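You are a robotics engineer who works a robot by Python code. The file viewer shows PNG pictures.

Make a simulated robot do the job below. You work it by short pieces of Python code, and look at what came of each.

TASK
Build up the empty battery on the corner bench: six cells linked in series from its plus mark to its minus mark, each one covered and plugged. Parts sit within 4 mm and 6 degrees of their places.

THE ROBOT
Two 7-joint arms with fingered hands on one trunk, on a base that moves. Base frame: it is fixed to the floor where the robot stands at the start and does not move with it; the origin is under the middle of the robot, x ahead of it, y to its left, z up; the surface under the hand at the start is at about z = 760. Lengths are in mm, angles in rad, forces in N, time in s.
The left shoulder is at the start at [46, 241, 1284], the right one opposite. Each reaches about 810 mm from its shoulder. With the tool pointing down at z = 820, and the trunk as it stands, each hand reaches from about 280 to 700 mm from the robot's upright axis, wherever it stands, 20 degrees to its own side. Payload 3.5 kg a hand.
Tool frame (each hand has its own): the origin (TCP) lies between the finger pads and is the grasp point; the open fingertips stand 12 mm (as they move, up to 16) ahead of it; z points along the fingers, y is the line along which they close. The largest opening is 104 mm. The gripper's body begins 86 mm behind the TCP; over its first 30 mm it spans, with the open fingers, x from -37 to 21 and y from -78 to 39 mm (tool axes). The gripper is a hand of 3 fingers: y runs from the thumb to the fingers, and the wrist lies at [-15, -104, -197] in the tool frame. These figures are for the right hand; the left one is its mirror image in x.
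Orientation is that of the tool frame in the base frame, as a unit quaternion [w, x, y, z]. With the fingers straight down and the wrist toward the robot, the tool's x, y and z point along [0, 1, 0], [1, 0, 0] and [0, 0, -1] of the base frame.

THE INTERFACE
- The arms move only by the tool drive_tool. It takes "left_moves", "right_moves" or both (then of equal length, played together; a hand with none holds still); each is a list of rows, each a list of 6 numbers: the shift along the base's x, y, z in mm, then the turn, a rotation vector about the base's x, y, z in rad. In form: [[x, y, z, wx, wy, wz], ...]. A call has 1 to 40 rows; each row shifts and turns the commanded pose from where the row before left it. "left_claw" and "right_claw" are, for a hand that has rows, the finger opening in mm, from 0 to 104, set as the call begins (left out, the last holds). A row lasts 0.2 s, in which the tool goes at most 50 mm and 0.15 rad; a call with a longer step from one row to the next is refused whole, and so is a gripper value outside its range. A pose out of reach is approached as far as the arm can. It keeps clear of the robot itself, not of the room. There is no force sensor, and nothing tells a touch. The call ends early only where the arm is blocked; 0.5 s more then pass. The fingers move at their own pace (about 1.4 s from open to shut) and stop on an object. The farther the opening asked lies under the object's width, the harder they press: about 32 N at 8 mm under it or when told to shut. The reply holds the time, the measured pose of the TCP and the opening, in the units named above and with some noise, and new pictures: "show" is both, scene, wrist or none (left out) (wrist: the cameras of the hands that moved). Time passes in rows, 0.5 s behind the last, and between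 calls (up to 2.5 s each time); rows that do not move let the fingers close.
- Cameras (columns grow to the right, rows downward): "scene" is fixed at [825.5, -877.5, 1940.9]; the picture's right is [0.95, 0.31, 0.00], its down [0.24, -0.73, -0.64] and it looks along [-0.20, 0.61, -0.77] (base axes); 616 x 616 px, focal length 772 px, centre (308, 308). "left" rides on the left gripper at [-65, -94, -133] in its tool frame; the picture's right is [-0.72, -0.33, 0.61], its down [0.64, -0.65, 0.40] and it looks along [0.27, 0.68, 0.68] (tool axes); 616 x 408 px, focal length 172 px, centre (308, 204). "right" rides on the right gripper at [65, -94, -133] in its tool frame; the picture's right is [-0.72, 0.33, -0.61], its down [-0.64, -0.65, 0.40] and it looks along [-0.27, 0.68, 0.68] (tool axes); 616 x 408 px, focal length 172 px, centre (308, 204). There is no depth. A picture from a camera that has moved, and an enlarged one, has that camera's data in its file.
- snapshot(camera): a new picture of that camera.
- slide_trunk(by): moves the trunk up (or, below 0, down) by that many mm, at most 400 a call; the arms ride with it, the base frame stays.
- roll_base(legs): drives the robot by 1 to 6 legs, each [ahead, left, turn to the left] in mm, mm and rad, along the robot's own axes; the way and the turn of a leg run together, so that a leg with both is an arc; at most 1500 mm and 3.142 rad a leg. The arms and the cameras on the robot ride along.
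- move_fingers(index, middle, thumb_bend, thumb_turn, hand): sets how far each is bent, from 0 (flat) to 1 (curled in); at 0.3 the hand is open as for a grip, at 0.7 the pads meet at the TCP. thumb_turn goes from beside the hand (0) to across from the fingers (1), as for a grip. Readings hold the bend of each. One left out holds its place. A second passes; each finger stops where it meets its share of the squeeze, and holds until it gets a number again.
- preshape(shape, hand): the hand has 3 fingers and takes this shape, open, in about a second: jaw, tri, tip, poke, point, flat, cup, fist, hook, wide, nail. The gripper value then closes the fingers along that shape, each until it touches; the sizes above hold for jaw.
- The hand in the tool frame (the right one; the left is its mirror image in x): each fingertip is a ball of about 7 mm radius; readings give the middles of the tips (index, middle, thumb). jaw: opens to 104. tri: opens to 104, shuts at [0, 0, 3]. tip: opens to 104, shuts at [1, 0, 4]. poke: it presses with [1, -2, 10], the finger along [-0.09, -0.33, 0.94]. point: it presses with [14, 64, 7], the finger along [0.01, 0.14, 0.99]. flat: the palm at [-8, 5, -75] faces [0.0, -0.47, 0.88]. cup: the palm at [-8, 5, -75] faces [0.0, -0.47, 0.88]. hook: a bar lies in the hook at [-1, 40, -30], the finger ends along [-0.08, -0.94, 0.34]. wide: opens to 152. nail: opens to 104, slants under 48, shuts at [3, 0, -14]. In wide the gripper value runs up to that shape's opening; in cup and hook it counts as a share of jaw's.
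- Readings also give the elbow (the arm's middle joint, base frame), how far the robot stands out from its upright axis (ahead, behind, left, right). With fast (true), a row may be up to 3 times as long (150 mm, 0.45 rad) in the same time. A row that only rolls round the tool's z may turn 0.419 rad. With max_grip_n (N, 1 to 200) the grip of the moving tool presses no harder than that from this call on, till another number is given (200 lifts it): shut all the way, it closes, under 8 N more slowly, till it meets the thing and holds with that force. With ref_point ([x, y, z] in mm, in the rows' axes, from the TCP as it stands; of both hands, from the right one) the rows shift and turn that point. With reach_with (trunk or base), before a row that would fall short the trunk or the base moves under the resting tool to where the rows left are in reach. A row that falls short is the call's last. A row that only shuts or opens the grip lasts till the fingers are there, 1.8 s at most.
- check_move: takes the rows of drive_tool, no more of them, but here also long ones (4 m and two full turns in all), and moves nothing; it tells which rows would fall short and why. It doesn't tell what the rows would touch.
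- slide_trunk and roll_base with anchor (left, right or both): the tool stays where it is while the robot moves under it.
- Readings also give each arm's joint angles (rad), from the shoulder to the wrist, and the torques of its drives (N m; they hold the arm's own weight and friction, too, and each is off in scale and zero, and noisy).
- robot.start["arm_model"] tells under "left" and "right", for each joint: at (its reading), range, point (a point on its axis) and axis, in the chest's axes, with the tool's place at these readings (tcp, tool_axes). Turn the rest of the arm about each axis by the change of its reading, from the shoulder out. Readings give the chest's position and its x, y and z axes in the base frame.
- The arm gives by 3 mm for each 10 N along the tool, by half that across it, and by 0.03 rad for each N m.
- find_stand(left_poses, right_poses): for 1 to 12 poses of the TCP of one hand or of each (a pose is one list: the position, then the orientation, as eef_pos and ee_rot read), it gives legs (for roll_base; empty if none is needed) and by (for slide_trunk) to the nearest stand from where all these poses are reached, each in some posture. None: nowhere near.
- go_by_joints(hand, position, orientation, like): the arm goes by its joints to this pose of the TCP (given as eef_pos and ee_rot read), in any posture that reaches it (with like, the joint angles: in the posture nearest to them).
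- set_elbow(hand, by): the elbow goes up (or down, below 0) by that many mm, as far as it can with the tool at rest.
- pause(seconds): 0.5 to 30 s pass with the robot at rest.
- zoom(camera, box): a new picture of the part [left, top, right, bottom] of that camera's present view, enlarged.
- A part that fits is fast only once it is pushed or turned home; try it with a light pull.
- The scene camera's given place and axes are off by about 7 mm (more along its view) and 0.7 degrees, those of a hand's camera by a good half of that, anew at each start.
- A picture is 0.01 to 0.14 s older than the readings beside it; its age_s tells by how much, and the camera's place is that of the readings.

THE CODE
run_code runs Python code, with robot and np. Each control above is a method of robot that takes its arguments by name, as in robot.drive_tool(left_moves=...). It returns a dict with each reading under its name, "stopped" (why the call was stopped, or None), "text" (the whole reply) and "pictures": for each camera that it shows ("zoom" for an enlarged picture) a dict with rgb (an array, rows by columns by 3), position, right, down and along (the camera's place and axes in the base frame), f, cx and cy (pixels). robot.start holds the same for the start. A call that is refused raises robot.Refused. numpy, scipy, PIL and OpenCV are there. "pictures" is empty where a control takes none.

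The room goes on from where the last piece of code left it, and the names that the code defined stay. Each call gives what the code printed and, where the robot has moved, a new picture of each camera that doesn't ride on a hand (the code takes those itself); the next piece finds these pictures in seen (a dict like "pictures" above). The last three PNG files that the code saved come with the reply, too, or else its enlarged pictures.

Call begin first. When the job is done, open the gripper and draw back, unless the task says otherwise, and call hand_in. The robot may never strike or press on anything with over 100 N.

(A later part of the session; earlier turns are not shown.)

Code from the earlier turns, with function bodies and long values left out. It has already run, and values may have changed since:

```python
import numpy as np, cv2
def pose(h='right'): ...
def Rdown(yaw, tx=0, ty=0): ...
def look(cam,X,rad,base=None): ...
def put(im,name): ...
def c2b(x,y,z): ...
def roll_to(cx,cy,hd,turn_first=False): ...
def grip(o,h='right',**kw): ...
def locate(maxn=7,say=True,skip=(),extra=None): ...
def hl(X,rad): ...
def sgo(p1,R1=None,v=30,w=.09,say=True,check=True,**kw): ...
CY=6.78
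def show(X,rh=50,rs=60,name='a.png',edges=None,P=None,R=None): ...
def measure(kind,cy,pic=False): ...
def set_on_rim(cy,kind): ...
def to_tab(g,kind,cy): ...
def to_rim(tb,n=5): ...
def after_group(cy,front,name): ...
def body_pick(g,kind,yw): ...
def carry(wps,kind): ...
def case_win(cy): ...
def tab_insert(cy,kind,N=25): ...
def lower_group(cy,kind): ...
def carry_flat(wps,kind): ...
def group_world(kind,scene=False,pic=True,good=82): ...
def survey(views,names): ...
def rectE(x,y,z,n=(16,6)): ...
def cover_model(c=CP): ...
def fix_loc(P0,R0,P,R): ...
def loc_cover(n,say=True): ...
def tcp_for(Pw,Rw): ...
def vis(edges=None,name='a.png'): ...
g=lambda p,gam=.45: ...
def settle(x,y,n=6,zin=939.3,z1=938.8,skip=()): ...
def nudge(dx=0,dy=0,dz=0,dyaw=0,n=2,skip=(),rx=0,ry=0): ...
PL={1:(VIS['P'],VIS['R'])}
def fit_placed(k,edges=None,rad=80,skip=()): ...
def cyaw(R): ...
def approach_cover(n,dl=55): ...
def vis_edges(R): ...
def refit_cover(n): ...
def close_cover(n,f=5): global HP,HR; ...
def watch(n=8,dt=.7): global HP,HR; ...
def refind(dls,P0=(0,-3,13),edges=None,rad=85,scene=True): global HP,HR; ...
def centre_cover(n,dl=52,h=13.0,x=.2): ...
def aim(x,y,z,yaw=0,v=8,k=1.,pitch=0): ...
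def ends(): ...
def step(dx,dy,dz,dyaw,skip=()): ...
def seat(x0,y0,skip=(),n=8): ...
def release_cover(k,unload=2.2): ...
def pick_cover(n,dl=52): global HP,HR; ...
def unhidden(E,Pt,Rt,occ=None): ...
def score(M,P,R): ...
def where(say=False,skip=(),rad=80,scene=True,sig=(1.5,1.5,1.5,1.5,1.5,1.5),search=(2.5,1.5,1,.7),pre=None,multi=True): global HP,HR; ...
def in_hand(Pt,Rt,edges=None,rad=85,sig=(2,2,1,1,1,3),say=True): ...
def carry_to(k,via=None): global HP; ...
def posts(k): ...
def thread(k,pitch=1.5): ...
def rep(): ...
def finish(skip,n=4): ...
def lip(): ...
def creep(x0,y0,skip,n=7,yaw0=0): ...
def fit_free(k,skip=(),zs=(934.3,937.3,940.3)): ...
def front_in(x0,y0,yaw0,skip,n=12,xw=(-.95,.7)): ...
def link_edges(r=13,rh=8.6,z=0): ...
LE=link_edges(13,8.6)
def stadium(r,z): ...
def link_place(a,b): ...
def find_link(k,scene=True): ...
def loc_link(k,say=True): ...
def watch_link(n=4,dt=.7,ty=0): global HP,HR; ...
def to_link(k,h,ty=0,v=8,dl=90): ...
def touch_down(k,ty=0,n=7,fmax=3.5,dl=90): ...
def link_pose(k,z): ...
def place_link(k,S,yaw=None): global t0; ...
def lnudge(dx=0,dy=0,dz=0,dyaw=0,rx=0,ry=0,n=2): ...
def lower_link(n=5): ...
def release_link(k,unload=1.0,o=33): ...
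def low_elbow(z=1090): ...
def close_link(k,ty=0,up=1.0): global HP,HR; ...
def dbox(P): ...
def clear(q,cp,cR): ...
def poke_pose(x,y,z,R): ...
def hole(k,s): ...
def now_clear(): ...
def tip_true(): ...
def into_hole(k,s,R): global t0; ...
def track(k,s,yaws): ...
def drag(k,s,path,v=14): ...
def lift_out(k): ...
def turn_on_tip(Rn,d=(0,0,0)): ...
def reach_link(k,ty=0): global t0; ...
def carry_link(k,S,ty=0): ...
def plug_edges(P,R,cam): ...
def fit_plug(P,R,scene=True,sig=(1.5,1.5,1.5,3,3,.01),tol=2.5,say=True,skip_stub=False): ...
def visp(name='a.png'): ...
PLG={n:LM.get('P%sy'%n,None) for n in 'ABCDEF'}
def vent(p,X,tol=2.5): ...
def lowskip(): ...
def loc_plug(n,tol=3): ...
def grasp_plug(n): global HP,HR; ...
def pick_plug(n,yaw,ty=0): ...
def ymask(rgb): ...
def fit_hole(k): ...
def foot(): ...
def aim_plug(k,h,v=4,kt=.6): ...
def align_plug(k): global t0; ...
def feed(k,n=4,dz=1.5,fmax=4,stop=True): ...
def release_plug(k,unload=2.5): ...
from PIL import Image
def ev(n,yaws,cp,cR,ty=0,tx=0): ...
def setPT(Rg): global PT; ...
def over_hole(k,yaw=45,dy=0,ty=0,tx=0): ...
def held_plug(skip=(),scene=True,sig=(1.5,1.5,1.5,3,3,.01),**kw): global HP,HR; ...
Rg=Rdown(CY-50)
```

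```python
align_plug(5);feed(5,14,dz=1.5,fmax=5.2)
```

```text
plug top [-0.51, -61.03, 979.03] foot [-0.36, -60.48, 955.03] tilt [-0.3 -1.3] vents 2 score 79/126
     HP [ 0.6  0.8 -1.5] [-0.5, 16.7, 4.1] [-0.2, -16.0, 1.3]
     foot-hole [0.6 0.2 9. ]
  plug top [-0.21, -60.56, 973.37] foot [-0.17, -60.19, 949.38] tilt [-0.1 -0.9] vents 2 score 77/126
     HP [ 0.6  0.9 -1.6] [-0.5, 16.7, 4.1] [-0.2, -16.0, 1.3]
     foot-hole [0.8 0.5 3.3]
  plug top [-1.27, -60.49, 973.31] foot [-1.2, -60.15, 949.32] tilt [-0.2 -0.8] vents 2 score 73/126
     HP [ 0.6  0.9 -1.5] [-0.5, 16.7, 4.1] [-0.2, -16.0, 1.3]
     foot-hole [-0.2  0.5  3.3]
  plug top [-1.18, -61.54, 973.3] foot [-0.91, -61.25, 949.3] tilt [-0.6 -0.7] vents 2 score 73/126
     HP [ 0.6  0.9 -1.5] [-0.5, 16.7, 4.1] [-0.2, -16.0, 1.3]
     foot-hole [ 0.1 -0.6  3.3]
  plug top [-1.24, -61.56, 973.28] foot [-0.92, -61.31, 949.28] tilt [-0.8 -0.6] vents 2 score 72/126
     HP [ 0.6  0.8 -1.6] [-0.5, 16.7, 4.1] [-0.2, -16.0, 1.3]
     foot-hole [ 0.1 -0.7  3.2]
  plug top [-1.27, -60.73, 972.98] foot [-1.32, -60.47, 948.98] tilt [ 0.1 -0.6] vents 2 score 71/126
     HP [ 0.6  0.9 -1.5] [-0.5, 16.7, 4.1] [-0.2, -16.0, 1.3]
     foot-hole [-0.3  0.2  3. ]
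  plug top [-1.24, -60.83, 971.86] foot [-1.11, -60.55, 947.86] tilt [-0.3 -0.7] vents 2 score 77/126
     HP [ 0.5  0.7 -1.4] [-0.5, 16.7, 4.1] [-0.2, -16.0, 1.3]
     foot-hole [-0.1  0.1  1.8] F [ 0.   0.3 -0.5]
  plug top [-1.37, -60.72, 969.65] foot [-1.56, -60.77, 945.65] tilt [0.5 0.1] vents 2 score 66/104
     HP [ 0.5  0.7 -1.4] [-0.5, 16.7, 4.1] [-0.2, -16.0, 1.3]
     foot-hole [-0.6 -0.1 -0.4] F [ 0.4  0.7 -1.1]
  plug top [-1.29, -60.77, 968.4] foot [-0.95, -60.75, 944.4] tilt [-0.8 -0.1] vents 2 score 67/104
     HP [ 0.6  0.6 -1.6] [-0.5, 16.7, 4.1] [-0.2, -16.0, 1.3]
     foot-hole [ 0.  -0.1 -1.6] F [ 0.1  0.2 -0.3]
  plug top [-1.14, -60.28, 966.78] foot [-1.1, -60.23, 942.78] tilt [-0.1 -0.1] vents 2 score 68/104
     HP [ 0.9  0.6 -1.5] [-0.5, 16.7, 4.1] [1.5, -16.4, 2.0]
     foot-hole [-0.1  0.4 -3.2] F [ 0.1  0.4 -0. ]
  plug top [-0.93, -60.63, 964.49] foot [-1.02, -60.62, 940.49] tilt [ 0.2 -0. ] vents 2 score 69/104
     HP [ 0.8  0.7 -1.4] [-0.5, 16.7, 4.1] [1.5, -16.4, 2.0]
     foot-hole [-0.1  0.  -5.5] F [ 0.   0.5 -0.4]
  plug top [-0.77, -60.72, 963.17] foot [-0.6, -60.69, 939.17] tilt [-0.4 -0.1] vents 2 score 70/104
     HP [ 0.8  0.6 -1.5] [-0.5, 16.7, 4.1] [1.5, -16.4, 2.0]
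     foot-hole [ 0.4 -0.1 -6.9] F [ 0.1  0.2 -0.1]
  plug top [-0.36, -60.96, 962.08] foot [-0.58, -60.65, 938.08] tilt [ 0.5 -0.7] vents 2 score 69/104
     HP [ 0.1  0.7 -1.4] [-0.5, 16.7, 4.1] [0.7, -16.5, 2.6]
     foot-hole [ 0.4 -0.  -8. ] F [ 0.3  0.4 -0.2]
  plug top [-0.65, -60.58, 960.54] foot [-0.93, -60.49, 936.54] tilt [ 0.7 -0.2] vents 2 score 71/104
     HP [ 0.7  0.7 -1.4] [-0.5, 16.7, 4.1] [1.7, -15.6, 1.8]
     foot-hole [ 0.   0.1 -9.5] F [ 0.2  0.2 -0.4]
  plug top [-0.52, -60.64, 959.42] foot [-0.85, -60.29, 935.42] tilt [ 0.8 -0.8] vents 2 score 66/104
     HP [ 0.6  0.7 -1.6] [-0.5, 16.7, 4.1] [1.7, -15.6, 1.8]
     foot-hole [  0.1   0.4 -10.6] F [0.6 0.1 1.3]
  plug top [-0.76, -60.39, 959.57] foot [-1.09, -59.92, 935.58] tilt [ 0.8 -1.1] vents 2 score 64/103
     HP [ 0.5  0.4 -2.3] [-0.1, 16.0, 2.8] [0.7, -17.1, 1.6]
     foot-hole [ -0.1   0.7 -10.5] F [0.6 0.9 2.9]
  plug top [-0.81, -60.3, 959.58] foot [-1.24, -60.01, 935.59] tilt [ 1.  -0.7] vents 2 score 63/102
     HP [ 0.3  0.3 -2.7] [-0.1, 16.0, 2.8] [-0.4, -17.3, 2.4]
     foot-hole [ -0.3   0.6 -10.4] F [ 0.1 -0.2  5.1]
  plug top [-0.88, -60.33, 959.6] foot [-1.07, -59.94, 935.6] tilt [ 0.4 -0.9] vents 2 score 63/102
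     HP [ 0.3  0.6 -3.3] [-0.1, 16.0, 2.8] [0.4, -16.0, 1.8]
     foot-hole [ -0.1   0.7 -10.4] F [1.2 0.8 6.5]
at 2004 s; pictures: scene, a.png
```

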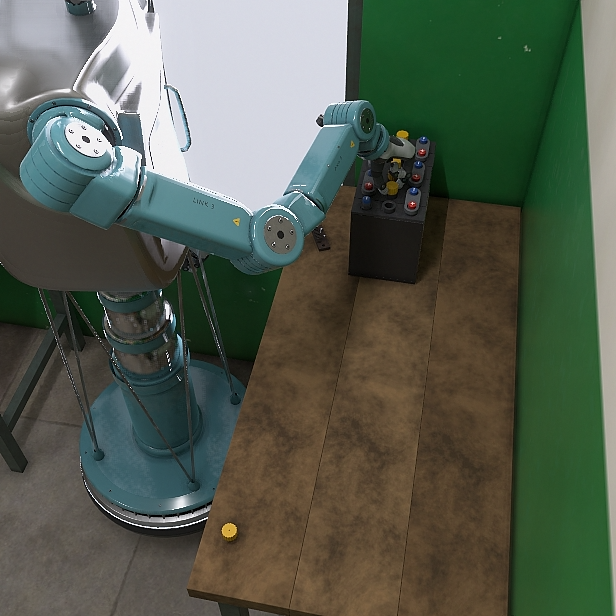

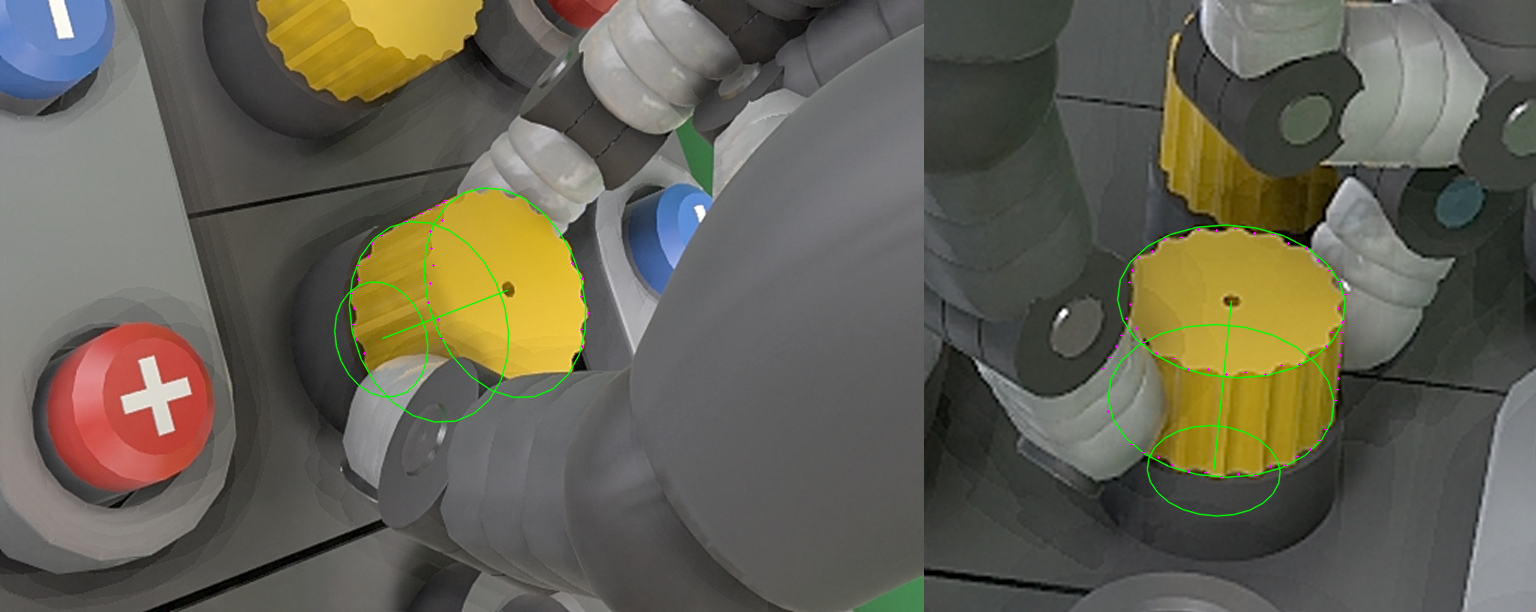

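```python
release_plug(5,3.5)
grip(36,max_grip_n=7)
Rg=Rdown(CY-55);setPT(Rg)
sgo(c2b(55,-230,1008),Rdown(CY+28),v=40)
sgo(c2b(60,-420,920),Rdown(CY-5),v=40);low_elbow(1090)
sgo(c2b(-10,-620,870),Rdown(CY-35),v=40);low_elbow(1070)
sgo(c2b(-150,-708,845),Rg,v=30);now_clear();low_elbow(1060)
locate();show(PLG['E'],90,200,name='c.png')
```

```text
open 24.8 [[0.1, 19.5, 3.6], [-7.6, -1.1, -58.9], [0.2, -17.9, 1.9]] [0.61, 1.0, 0.61, 1.0]
open 32.6 [[-0.8, 22.3, 3.8], [-9.7, -3.5, -50.4], [0.1, -22.7, 2.8]] [0.58, 0.95, 0.57, 1.0]
at [  -1.6  -84.4 1000.5] err [-0.3  0.9 -0.7] open 30.9 elbow [-145. -424. 1126.]
  plug top [-0.89, -60.45, 959.64] foot [-0.73, -60.22, 935.64] tilt [-0.4 -0.5] vents 2 score 106/140
fit x [-0.09, -0.81, 0.93, 0.51, 0.59, -0.13] inliers 145/328 med 0.23
5 at [-0.73, -60.55, 935.03] rpy [0.83, 0.35, 0.06]
open 34.4 [[-0.1, 25.4, 4.7], [-8.8, -4.2, -46.4], [0.2, -25.9, 3.5]] [0.56, 0.93, 0.57, 1.0]
at [  56.1 -231.7 1007.5] err [ 1.3 -1.6 -0.5] open 34.5 elbow [-142. -536. 1125.]
at [  58.8 -420.1  920.4] err [-1.2 -0.2  0.4] open 34.5 elbow [-214. -650. 1098.]
at [  -8.6 -619.8  870. ] err [1.3 0.3 0. ] open 34.5 elbow [-304. -747. 1160.]
at [-148.7 -708.8  844.7] err [ 1.4 -0.6 -0.3] open 34.5 elbow [-492. -686. 1092.]
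q [-0.67, 0.56, 0.32, 2.12, -0.01, -1.3, 1.37] {'upper': (538, 592), 'fore': (487, 449), 'hand': (487, 387), 'cam': (437, 399)}
loc [-148.9 -709.9  845.7] vs reading [-0.3 -1.3  0.3] marks PEy:0.0
at 2022 s; pictures: scene, b.png, a.png, c.png
```

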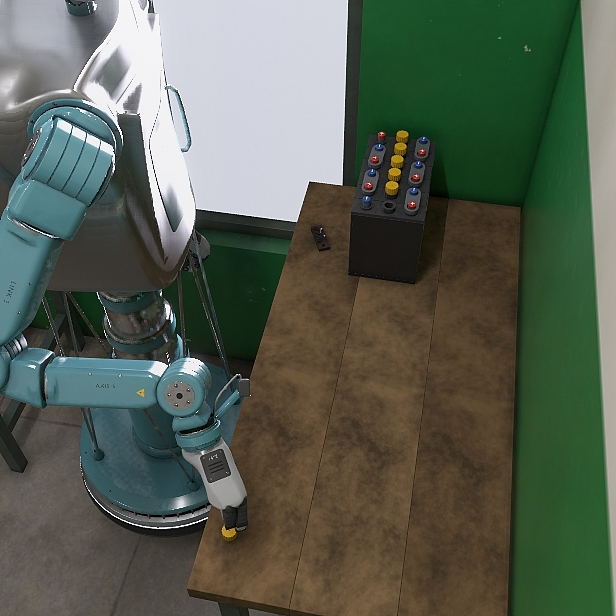

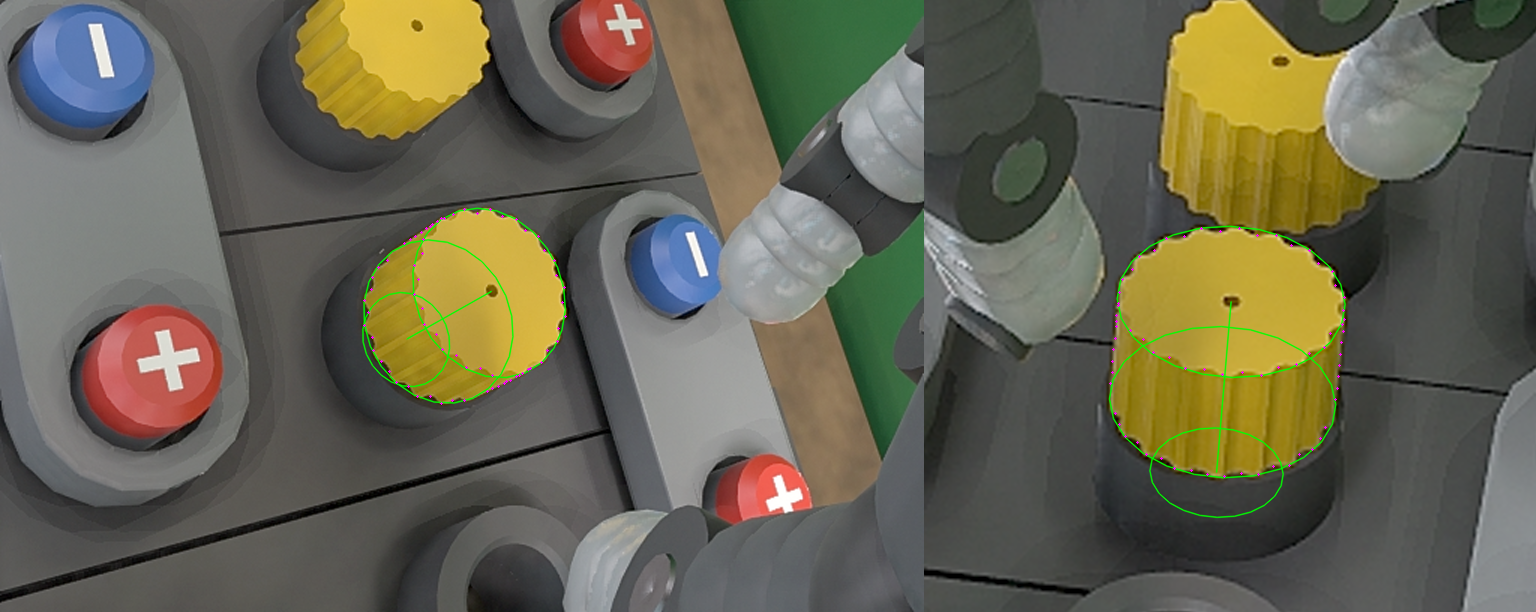

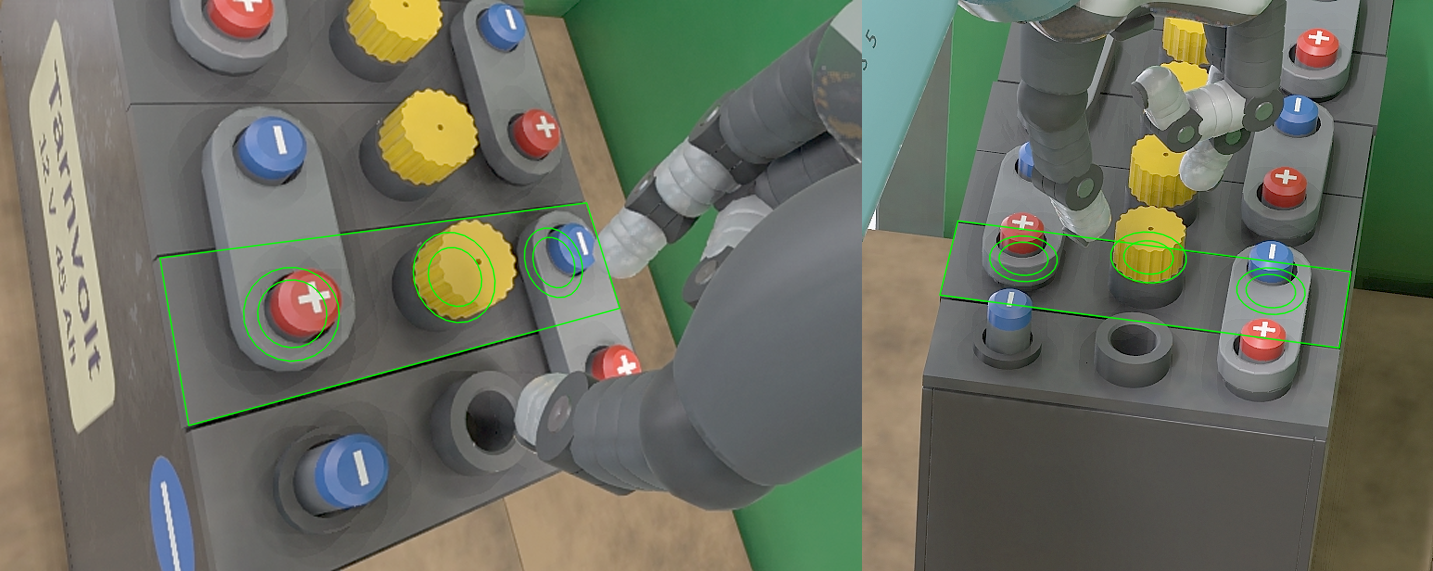

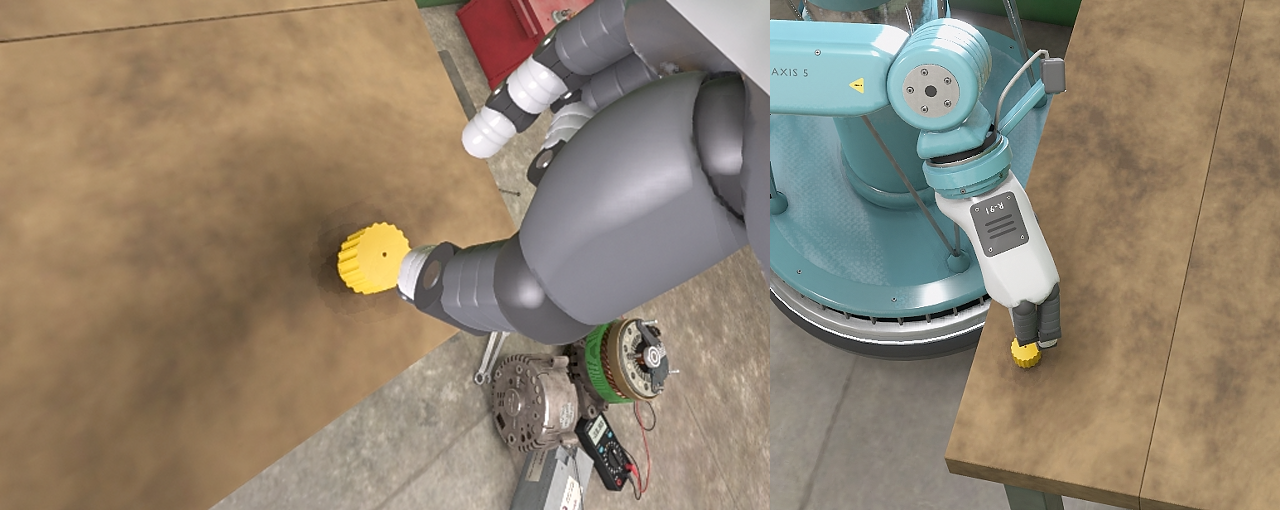

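```python
USE_SCENE=False
pick_plug('E',-55)
```

```text
at [-165.1 -713.4  823. ] err [ 0.6 -0.6 -1.6] open 34.5 elbow [-511. -650. 1070.]
q [-0.65, 0.39, 0.4, 2.08, -0.05, -1.2, 1.21] {'upper': (538, 594), 'fore': (498, 466), 'hand': (498, 404), 'cam': (448, 416)}
plug in tool [ 8.   4.4 38.8] shift [-0.2 -0.6  0. ] n 0
plug in tool [ 0.2 -0.3 15.6] shift [-0.2 -1.3  0. ] n 0
q [-0.57, 0.36, 0.34, 1.92, -0.12, -1.09, 1.22] {'upper': (539, 594), 'fore': (492, 458), 'hand': (492, 395), 'cam': (445, 408)}
plug in tool [ 0.4  0.1 -1.8] shift [ 0.7 -1.9  0. ] n 0
open 29.3 [[-0.1, 19.7, 2.4], [-8.8, -4.1, -48.2], [0.3, -19.3, 3.0]] [0.6, 0.94, 0.6, 1.0]
open 24.4 [[-0.1, 20.3, 3.8], [-8.8, -4.1, -48.2], [0.3, -20.7, 2.6]] [0.6, 0.93, 0.61, 1.0]
open 21.6 [[-0.1, 18.8, 3.6], [-9.1, -4.0, -46.9], [-0.2, -18.7, 3.1]] [0.6, 0.93, 0.62, 1.0]
open 18.0 [[0.9, 15.0, 3.4], [-9.3, -2.6, -48.4], [-0.2, -18.1, 2.1]] [0.62, 0.94, 0.62, 1.0]
  plug top [-159.21, -711.93, 783.86] foot [-159.67, -712.3, 759.87] tilt [1.1 0.9] vents 1 score 23/37
     HP [-0.9 -1.1 -1.5] [-0.6, 15.8, 4.3] [0.2, -16.2, 3.7]
  plug top [-158.49, -712.43, 799.92] foot [-159.0, -712.79, 775.93] tilt [1.2 0.8] vents 1 score 24/37
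     HP [-0.9 -1.1 -1.6] [-0.6, 15.8, 4.3] [0.2, -16.2, 3.7]
  plug top [-158.23, -712.55, 799.78] foot [-158.74, -712.88, 775.79] tilt [1.2 0.8] vents 1 score 24/37
     HP [-1.  -1.  -1.5] [-0.6, 15.8, 4.3] [0.2, -16.2, 3.7]
at 2032 s; pictures: scene, a.png
```

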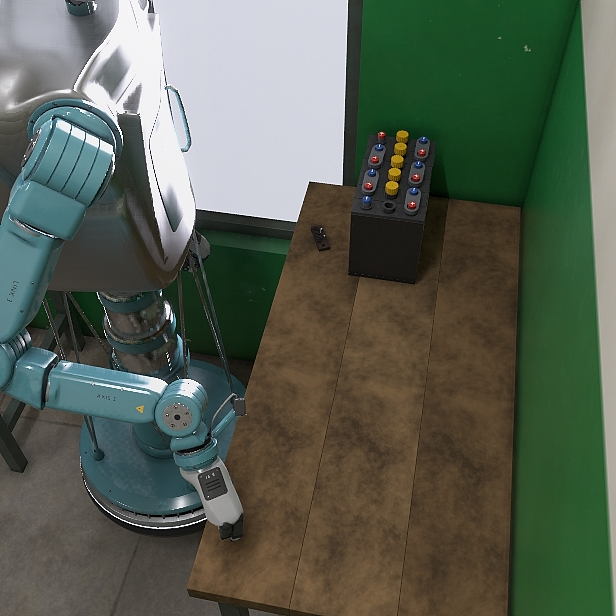

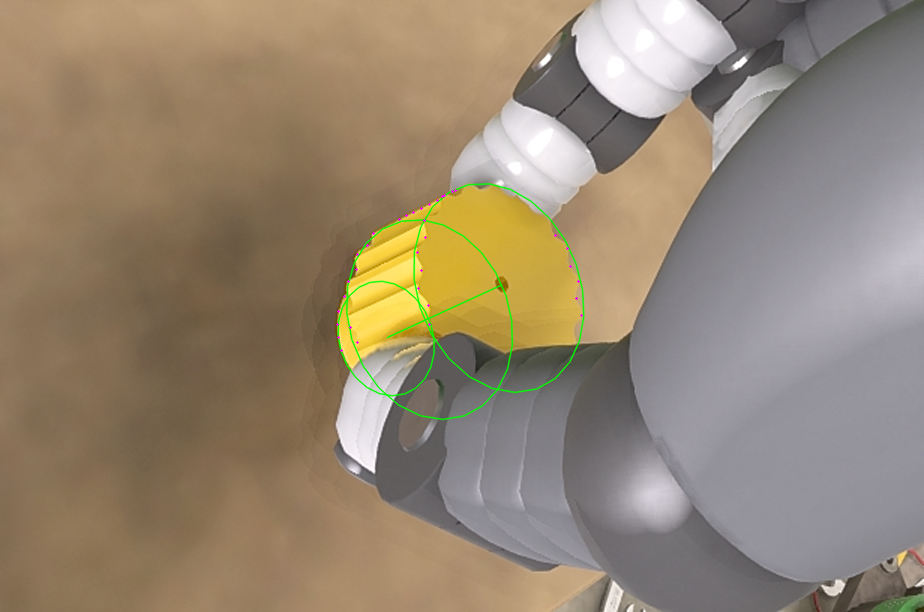

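```python
USE_SCENE=True
sgo(c2b(-40,-660,835),Rdown(CY-42),v=25,w=.08)
sgo(c2b(60,-500,890),Rdown(CY-15),v=35,w=.08);now_clear();low_elbow(1090)
sgo(c2b(75,-330,940),Rdown(CY+15),v=35,w=.08);now_clear()
sgo(c2b(55,-220,1005),Rdown(CY+32),v=35,w=.08);now_clear();low_elbow(1120)
over_hole(6,42);visp()
```

```text
at [ -40.8 -661.6  835.3] err [-0.6 -1.7  0.3] open 17.6 elbow [-400. -652. 1042.]
at [  61.4 -499.   888.9] err [ 1.3  1.1 -1.1] open 17.7 elbow [-294. -613. 1035.]
q [0.19, 0.49, -0.18, 1.83, 0.08, -1.36, 0.76] {'upper': (487, 514), 'fore': (342, 274), 'hand': (336, 173), 'cam': (266, 275)}
at [  75.1 -330.6  940.7] err [ 0.2 -0.6  0.7] open 17.8 elbow [-222. -548. 1046.]
q [0.51, 0.35, -0.46, 1.77, 0.22, -1.42, 0.48] {'upper': (406, 442), 'fore': (262, 251), 'hand': (183, 156), 'cam': (184, 297)}
at [  53.1 -220.6 1005.8] err [-1.8 -0.8  0.8] open 17.8 elbow [-173. -497. 1081.]
q [0.75, 0.22, -0.64, 1.72, 0.38, -1.51, 0.39] {'upper': (352, 393), 'fore': (251, 254), 'hand': (101, 176), 'cam': (191, 325)}
at [  0.8 -98.1 999.7] err [ 0.6  0.9 -1.1] open 17.8 elbow [-169. -420. 1097.]
q [0.84, -0.0, -0.85, 1.54, 0.33, -1.45, 0.44] {'upper': (289, 393), 'fore': (197, 289), 'hand': (67, 216), 'cam': (172, 246)}
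  plug top [1.04, -101.45, 1001.01] foot [1.48, -101.84, 977.02] tilt [-1.   0.9] vents 2 score 67/122
     HP [-1.6 -0.6 -0.8] [0.0, 16.5, 4.6] [0.2, -16.7, 3.3]
hole 6 [-0.23, -101.04, 946.0] moved [-0.2 -0.7 -0.3] score 82 128
at 2042 s; pictures: scene, b.png, a.png
```

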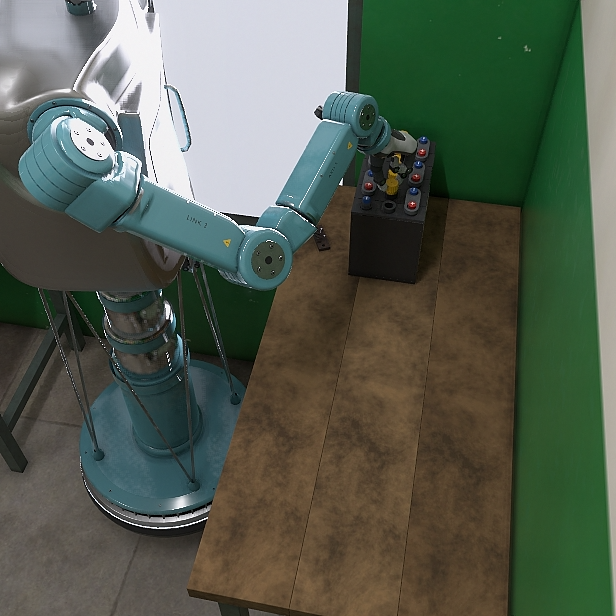

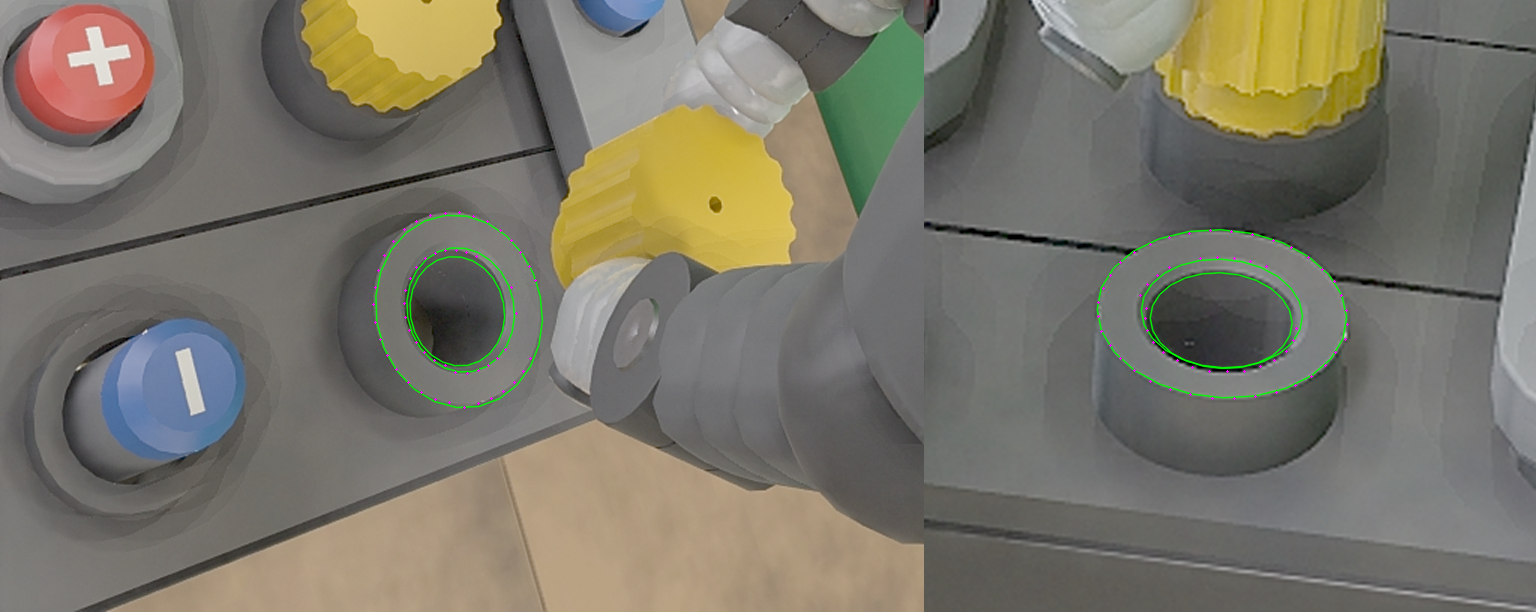

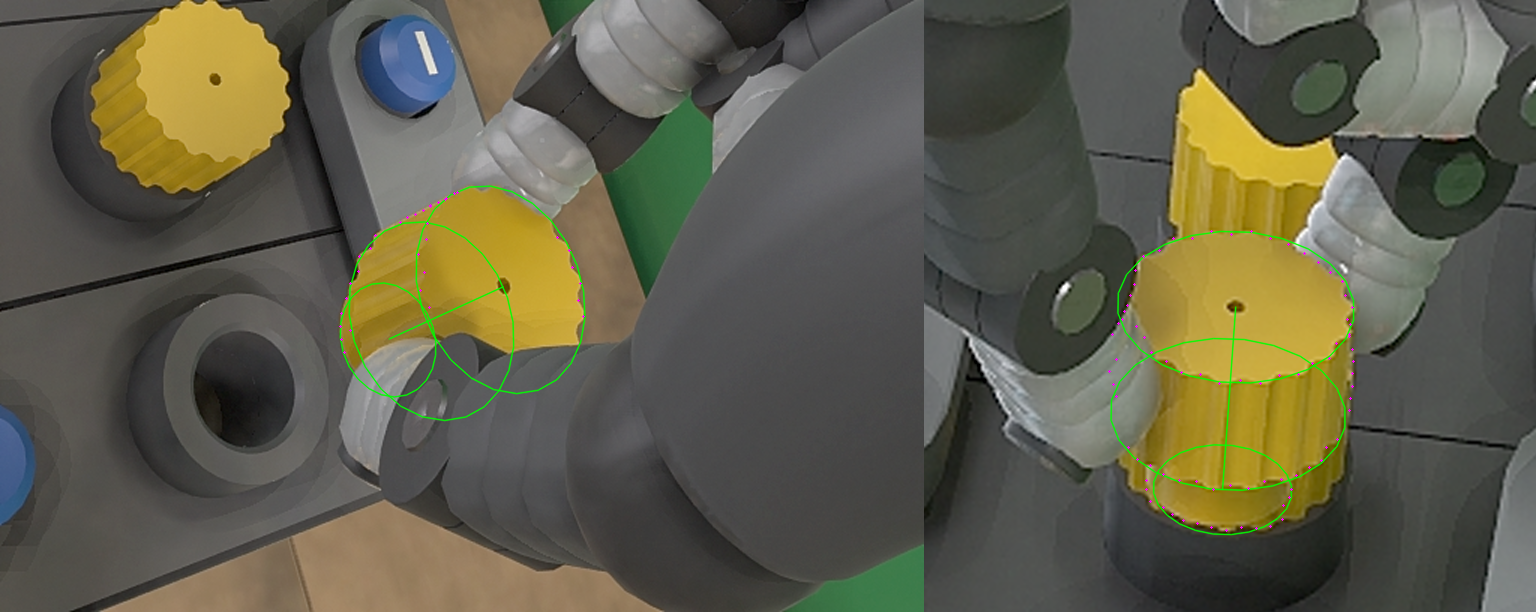

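```python
align_plug(6);feed(6,14,dz=1.5,fmax=5.2)
```

```text
plug top [-0.69, -100.96, 979.26] foot [-0.98, -99.95, 955.29] tilt [ 0.7 -2.4] vents 2 score 71/122
     HP [-1.4 -0.6 -0.4] [0.0, 16.5, 4.6] [0.8, -18.0, 3.1]
     foot-hole [-0.8  1.1  9.3]
  plug top [-0.76, -101.58, 973.03] foot [-0.8, -101.2, 949.04] tilt [ 0.1 -0.9] vents 2 score 68/122
     HP [-1.3 -0.6 -0.5] [0.0, 16.5, 4.6] [0.8, -18.0, 3.1]
     foot-hole [-0.6 -0.1  3. ]
  plug top [0.51, -101.69, 972.96] foot [0.27, -101.54, 948.96] tilt [ 0.6 -0.4] vents 2 score 66/122
     HP [-1.6 -0.5 -0.7] [0.0, 16.5, 4.6] [-0.1, -17.5, 3.8]
     foot-hole [ 0.5 -0.5  3. ]
  plug top [0.55, -101.58, 973.08] foot [0.3, -101.28, 949.09] tilt [ 0.6 -0.7] vents 2 score 67/122
     HP [-1.6 -0.5 -0.6] [0.0, 16.5, 4.6] [-0.1, -17.5, 3.8]
     foot-hole [ 0.5 -0.2  3.1]
  plug top [0.34, -100.92, 973.21] foot [0.21, -100.69, 949.21] tilt [ 0.3 -0.5] vents 2 score 72/122
     HP [-1.6 -0.5 -0.6] [0.0, 16.5, 4.6] [-0.1, -17.5, 3.8]
     foot-hole [0.4 0.3 3.2]
  plug top [0.3, -100.97, 973.11] foot [0.1, -100.83, 949.11] tilt [ 0.5 -0.3] vents 2 score 72/121
     HP [-1.6 -0.5 -0.6] [0.0, 16.5, 4.6] [-0.1, -17.5, 3.8]
     foot-hole [0.3 0.2 3.1]
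  plug top [-0.65, -101.28, 971.6] foot [-0.73, -101.2, 947.6] tilt [ 0.2 -0.2] vents 2 score 73/121
     HP [-1.6 -0.5 -0.6] [0.0, 16.5, 4.6] [-0.1, -17.5, 3.8]
     foot-hole [-0.5 -0.2  1.6] F [ 0.2 -0.1 -0.3]
  plug top [-0.61, -101.19, 969.59] foot [-1.0, -101.68, 945.59] tilt [0.9 1.2] vents 2 score 68/103
     HP [-1.6 -0.4 -0.5] [0.0, 16.5, 4.6] [-0.1, -17.5, 3.8]
     foot-hole [-0.8 -0.6 -0.4] F [ 0.2  0.1 -0.5]
  plug top [0.45, -101.06, 967.74] foot [-0.21, -101.46, 943.75] tilt [1.6 0.9] vents 2 score 62/103
     HP [-1.6 -0.5 -0.6] [0.0, 16.5, 4.6] [-0.1, -17.5, 3.8]
     foot-hole [ 0.  -0.4 -2.2] F [ 0.1  0.  -0.1]
  plug top [0.42, -100.81, 966.32] foot [0.11, -101.23, 942.32] tilt [0.7 1. ] vents 2 score 67/103
     HP [-1.6 -0.5 -0.6] [0.0, 16.5, 4.6] [-0.1, -17.5, 3.8]
     foot-hole [ 0.3 -0.2 -3.7] F [-0.  -0.3  0.5]
  plug top [0.45, -100.79, 965.36] foot [0.01, -101.1, 941.37] tilt [1.1 0.8] vents 2 score 61/103
     HP [-1.6 -0.5 -0.6] [0.0, 16.5, 4.6] [-0.1, -17.5, 3.8]
     foot-hole [ 0.2 -0.1 -4.6] F [-0.  -0.1 -0. ]
  plug top [0.03, -101.03, 963.52] foot [-0.56, -101.39, 939.53] tilt [1.4 0.9] vents 2 score 68/103
     HP [-1.6 -0.4 -0.6] [0.0, 16.5, 4.6] [-0.1, -17.5, 3.8]
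     foot-hole [-0.3 -0.3 -6.5] F [ 0.2  0.2 -0.1]
  plug top [0.08, -101.06, 962.24] foot [-0.37, -101.39, 938.25] tilt [1.1 0.8] vents 2 score 66/103
     HP [-1.6 -0.5 -0.7] [0.0, 16.5, 4.6] [-0.1, -17.5, 3.8]
     foot-hole [-0.1 -0.3 -7.8] F [-0.1  0.2 -0.3]
  plug top [0.28, -101.01, 960.19] foot [-0.37, -101.27, 936.2] tilt [1.5 0.6] vents 2 score 70/103
     HP [-2.1 -0.4 -0.6] [0.0, 16.5, 4.6] [-1.3, -16.7, 2.9]
     foot-hole [-0.1 -0.2 -9.8] F [ 0.2 -0.  -0.3]
  plug top [0.18, -100.94, 959.47] foot [-0.24, -101.11, 935.48] tilt [1.  0.4] vents 2 score 72/103
     HP [-1.9 -0.5 -0.6] [0.0, 16.5, 4.6] [-1.3, -16.7, 2.9]
     foot-hole [ -0.   -0.1 -10.5] F [ 0.1 -0.1  1.1]
  plug top [0.1, -100.87, 959.48] foot [-0.2, -100.85, 935.48] tilt [ 0.7 -0. ] vents 2 score 66/103
     HP [-1.9 -0.6 -1.1] [0.1, 15.5, 3.9] [-1.3, -16.7, 2.9]
     foot-hole [  0.    0.2 -10.5] F [-0.5  0.2  4.3]
  plug top [-0.18, -100.66, 959.59] foot [-0.44, -100.61, 935.59] tilt [ 0.6 -0.1] vents 2 score 73/103
     HP [-1.9 -0.5 -1.3] [0.7, 15.2, 4.5] [0.7, -17.8, 2.7]
     foot-hole [ -0.2   0.4 -10.4] F [0.  1.  4.3]
  plug top [-0.23, -100.64, 959.57] foot [-0.37, -100.64, 935.57] tilt [ 0.3 -0. ] vents 2 score 69/101
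     HP [-1.8 -0.6 -2. ] [-0.2, 15.6, 3.9] [0.7, -17.8, 2.7]
     foot-hole [ -0.1   0.4 -10.4] F [-0.6 -0.2  7.8]
at 2061 s; pictures: scene, a.png
```

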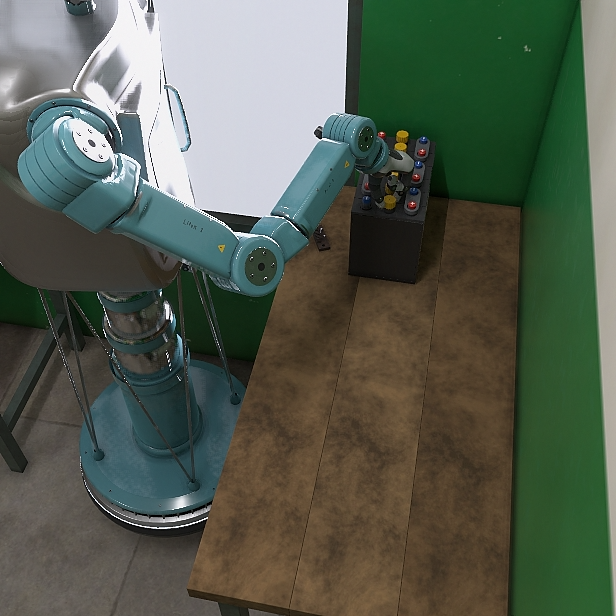

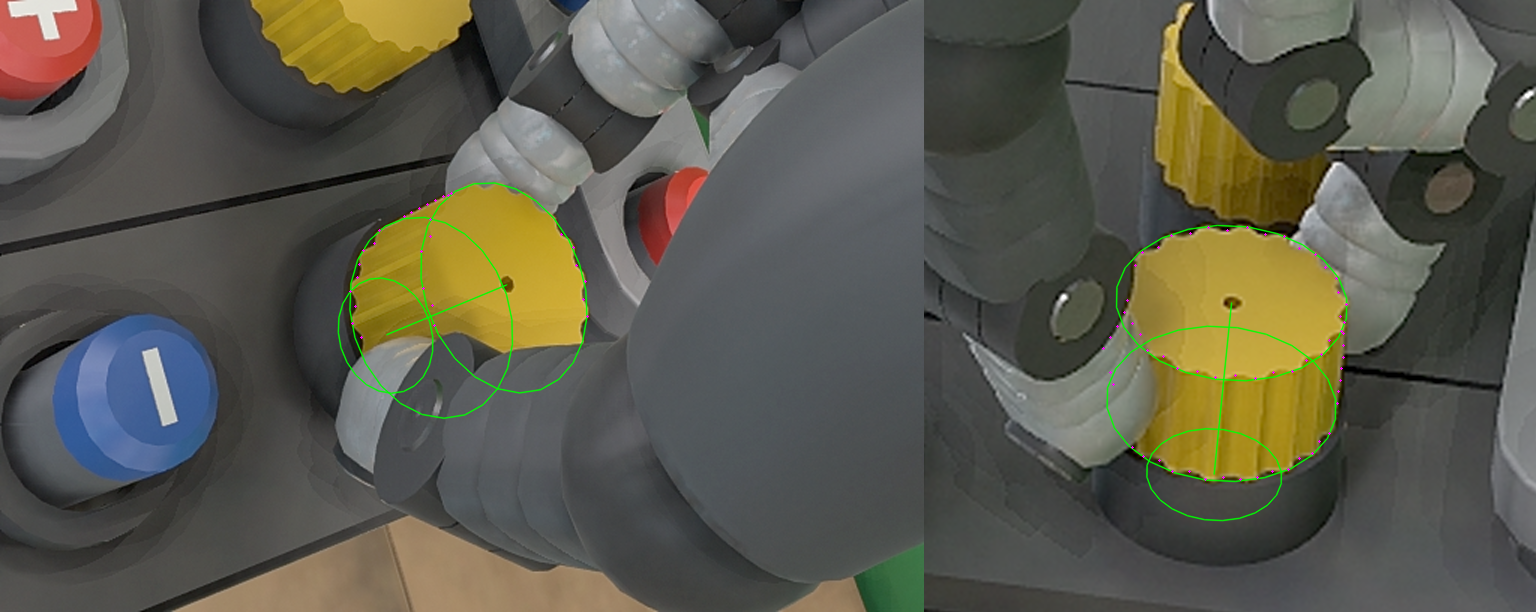

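```python
release_plug(6,3.5)
sgo(c2b(55,-60,1015),Rdown(CY+30),v=25);now_clear()
locate()
A=hl(c2b(0,0,940),125);B=look('scene',c2b(0,0,930),135)
put(np.hstack([np.array(Image.fromarray(A['rgb']).resize((1232,816),Image.LANCZOS)),np.array(Image.fromarray(B['rgb']).resize((816,816),Image.LANCZOS))]),'c.png')
```

```text
open 24.5 [[-0.4, 21.1, 4.3], [-7.7, -2.6, -53.0], [-0.3, -20.8, 2.8]] [0.59, 0.96, 0.6, 1.0]
open 31.1 [[-0.2, 22.6, 3.0], [-10.0, -4.0, -48.2], [-0.1, -23.7, 3.3]] [0.57, 0.93, 0.58, 1.0]
at [   0.  -124.2 1003.6] err [ 0.3 -0.6  1.9] open 30.6 elbow [-170. -439. 1090.]
  plug top [-0.06, -100.69, 959.57] foot [-0.04, -100.52, 935.57] tilt [-0.  -0.4] vents 2 score 108/140
fit x [-0.02, -0.36, 0.42, -0.41, 0.1, -0.25] inliers 200/328 med 0.14
6 at [-0.03, -100.73, 934.54] rpy [0.44, -0.12, -0.04]
at [  54.7  -58.6 1013.5] err [-0.5  1.4 -1.5] open 30.6 elbow [-145. -373. 1161.]
q [1.1, -0.12, -1.0, 1.14, 0.4, -1.33, 0.68] {'upper': (276, 363), 'fore': (200, 233), 'hand': (78, 176), 'cam': (175, 179)}
loc [  53.6  -60.6 1013.7] vs reading [-0.9 -2.1  0.2] marks C5r:0.2 C4b:0.1 C6b:0.2 C3r:0.2 C5b:0.1 C4r:0.1 C2b:0.2
at 2068 s; pictures: scene, b.png, a.png
```

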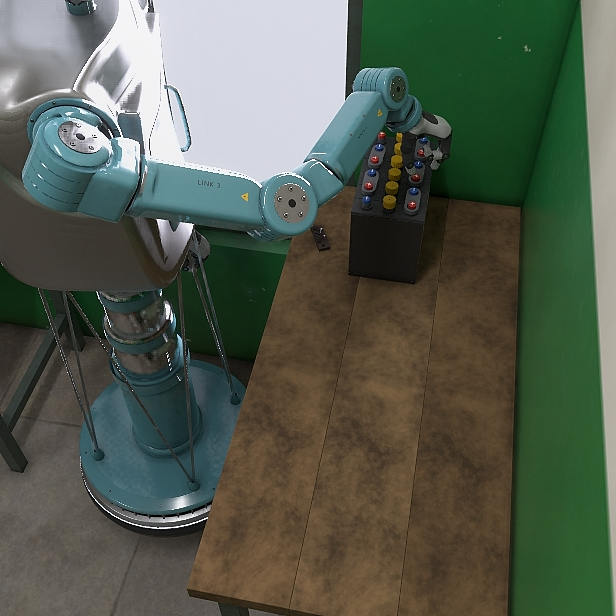

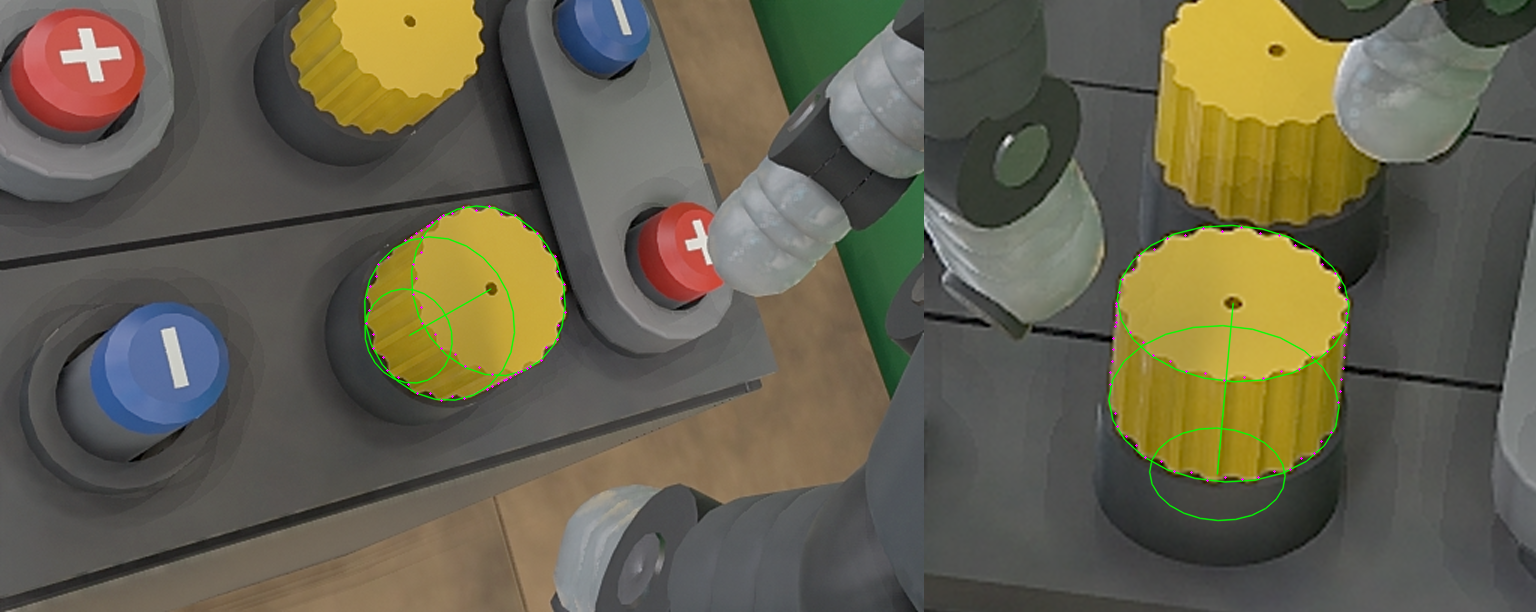

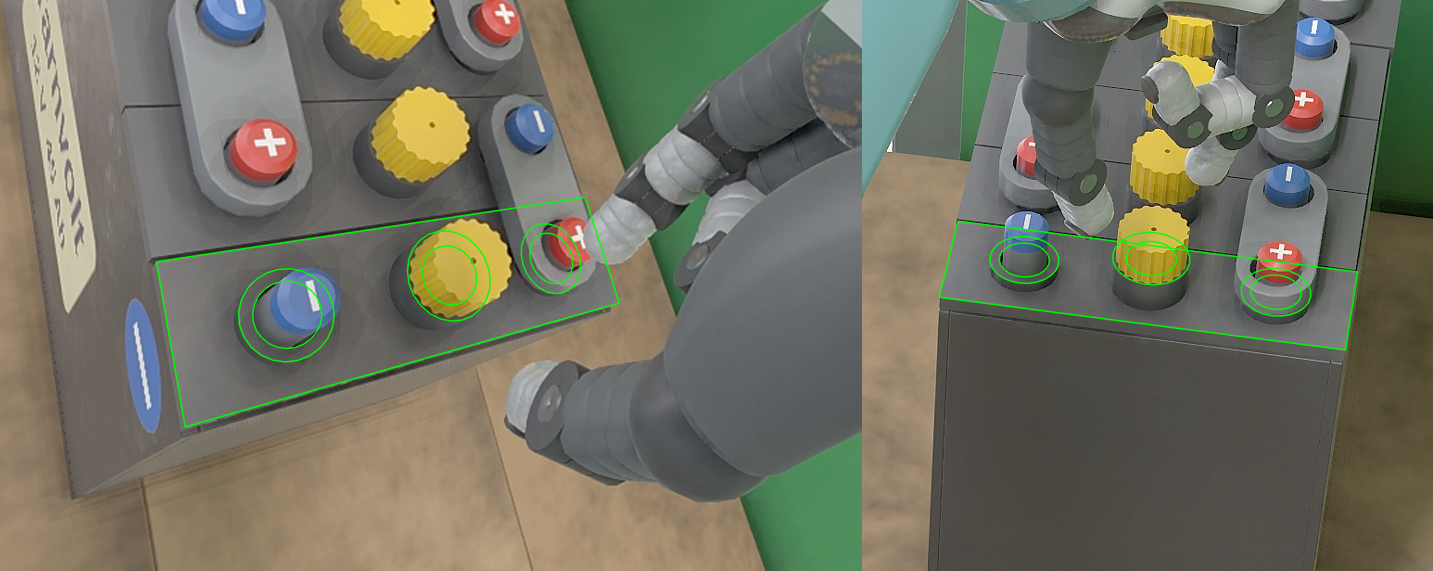

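```python
import os; print(os.getcwd(),[(f,os.path.getsize(f)) for f in os.listdir('.') if f.endswith('.png')][:20])
sgo(c2b(85,-55,1015),Rdown(CY+15),v=25);now_clear()
for k in (12,23,34,45,56): fit_placed(k,LE,48)
locate(say=False)
for k in range(1,7):
    print(k,end=' ');PL['p%d'%k]=fit_plug(PL['p%d'%k][0],np.eye(3),skip_stub=True)
A=hl(c2b(0,0,940),125);B=look('scene',c2b(0,0,930),135)
put(np.hstack([np.array(Image.fromarray(A['rgb']).resize((1054,700),Image.LANCZOS)),np.array(Image.fromarray(B['rgb']).resize((700,700),Image.LANCZOS))]),'a.png')
```

```text
/workdir/runs/start0 [('a.png', 978041), ('c.png', 1642168), ('s.png', 1215133), ('z3.png', 406642), ('z1.png', 394312), ('v.png', 2001143), ('left.png', 322773), ('z2.png', 398781), ('b.png', 933238), ('right.png', 340668)]
at [  85.2  -55.8 1013.9] err [ 0.3 -0.8 -1.1] open 30.6 elbow [-137. -348. 1200.]
q [1.26, -0.19, -1.18, 0.88, 0.46, -1.29, 0.99] {'upper': (283, 358), 'fore': (204, 206), 'hand': (88, 147), 'cam': (176, 142)}
fit x [0.71, -0.75, 1.05, 0.52, 0.0, 1.15] inliers 143/200 med 0.17
12 at [42.56, 78.63, 948.15] rpy [1.74, 0.36, -89.47]
fit x [0.24, -0.17, 0.01, -0.58, 0.29, -0.4] inliers 140/200 med 0.24
23 at [-43.37, 39.47, 947.52] rpy [0.73, 0.66, -94.24]
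fit x [0.05, -0.23, 0.16, 0.33, 0.2, 0.14] inliers 151/200 med 0.22
34 at [40.76, 0.33, 947.68] rpy [1.6, 0.6, -90.7]
fit x [0.08, -0.09, 0.03, -0.48, 0.08, -0.21] inliers 144/200 med 0.20
45 at [-44.63, -41.05, 947.5] rpy [0.32, 0.68, -90.49]
fit x [0.03, 0.01, 0.03, 0.44, 0.03, -0.08] inliers 157/200 med 0.21
56 at [41.77, -79.17, 947.51] rpy [1.24, 0.55, -89.55]
1   plug top [-0.72, 100.06, 959.17] foot [-0.6, 100.21, 935.17] tilt [-0.3 -0.4] vents 2 score 85/140
2   plug top [0.53, 59.85, 959.36] foot [0.57, 59.89, 935.36] tilt [-0.1 -0.1] vents 2 score 91/140
3   plug top [-0.9, 19.38, 959.41] foot [-0.93, 19.27, 935.41] tilt [0.1 0.2] vents 2 score 101/140
4   plug top [-0.79, -20.49, 959.46] foot [-0.96, -20.32, 935.46] tilt [ 0.4 -0.4] vents 2 score 71/140
5   plug top [-0.88, -60.35, 959.55] foot [-0.69, -59.97, 935.55] tilt [-0.4 -0.9] vents 2 score 80/140
6   plug top [-0.06, -100.72, 959.54] foot [-0.16, -100.62, 935.54] tilt [ 0.2 -0.3] vents 2 score 87/140
at 2070 s; pictures: scene, a.png
```

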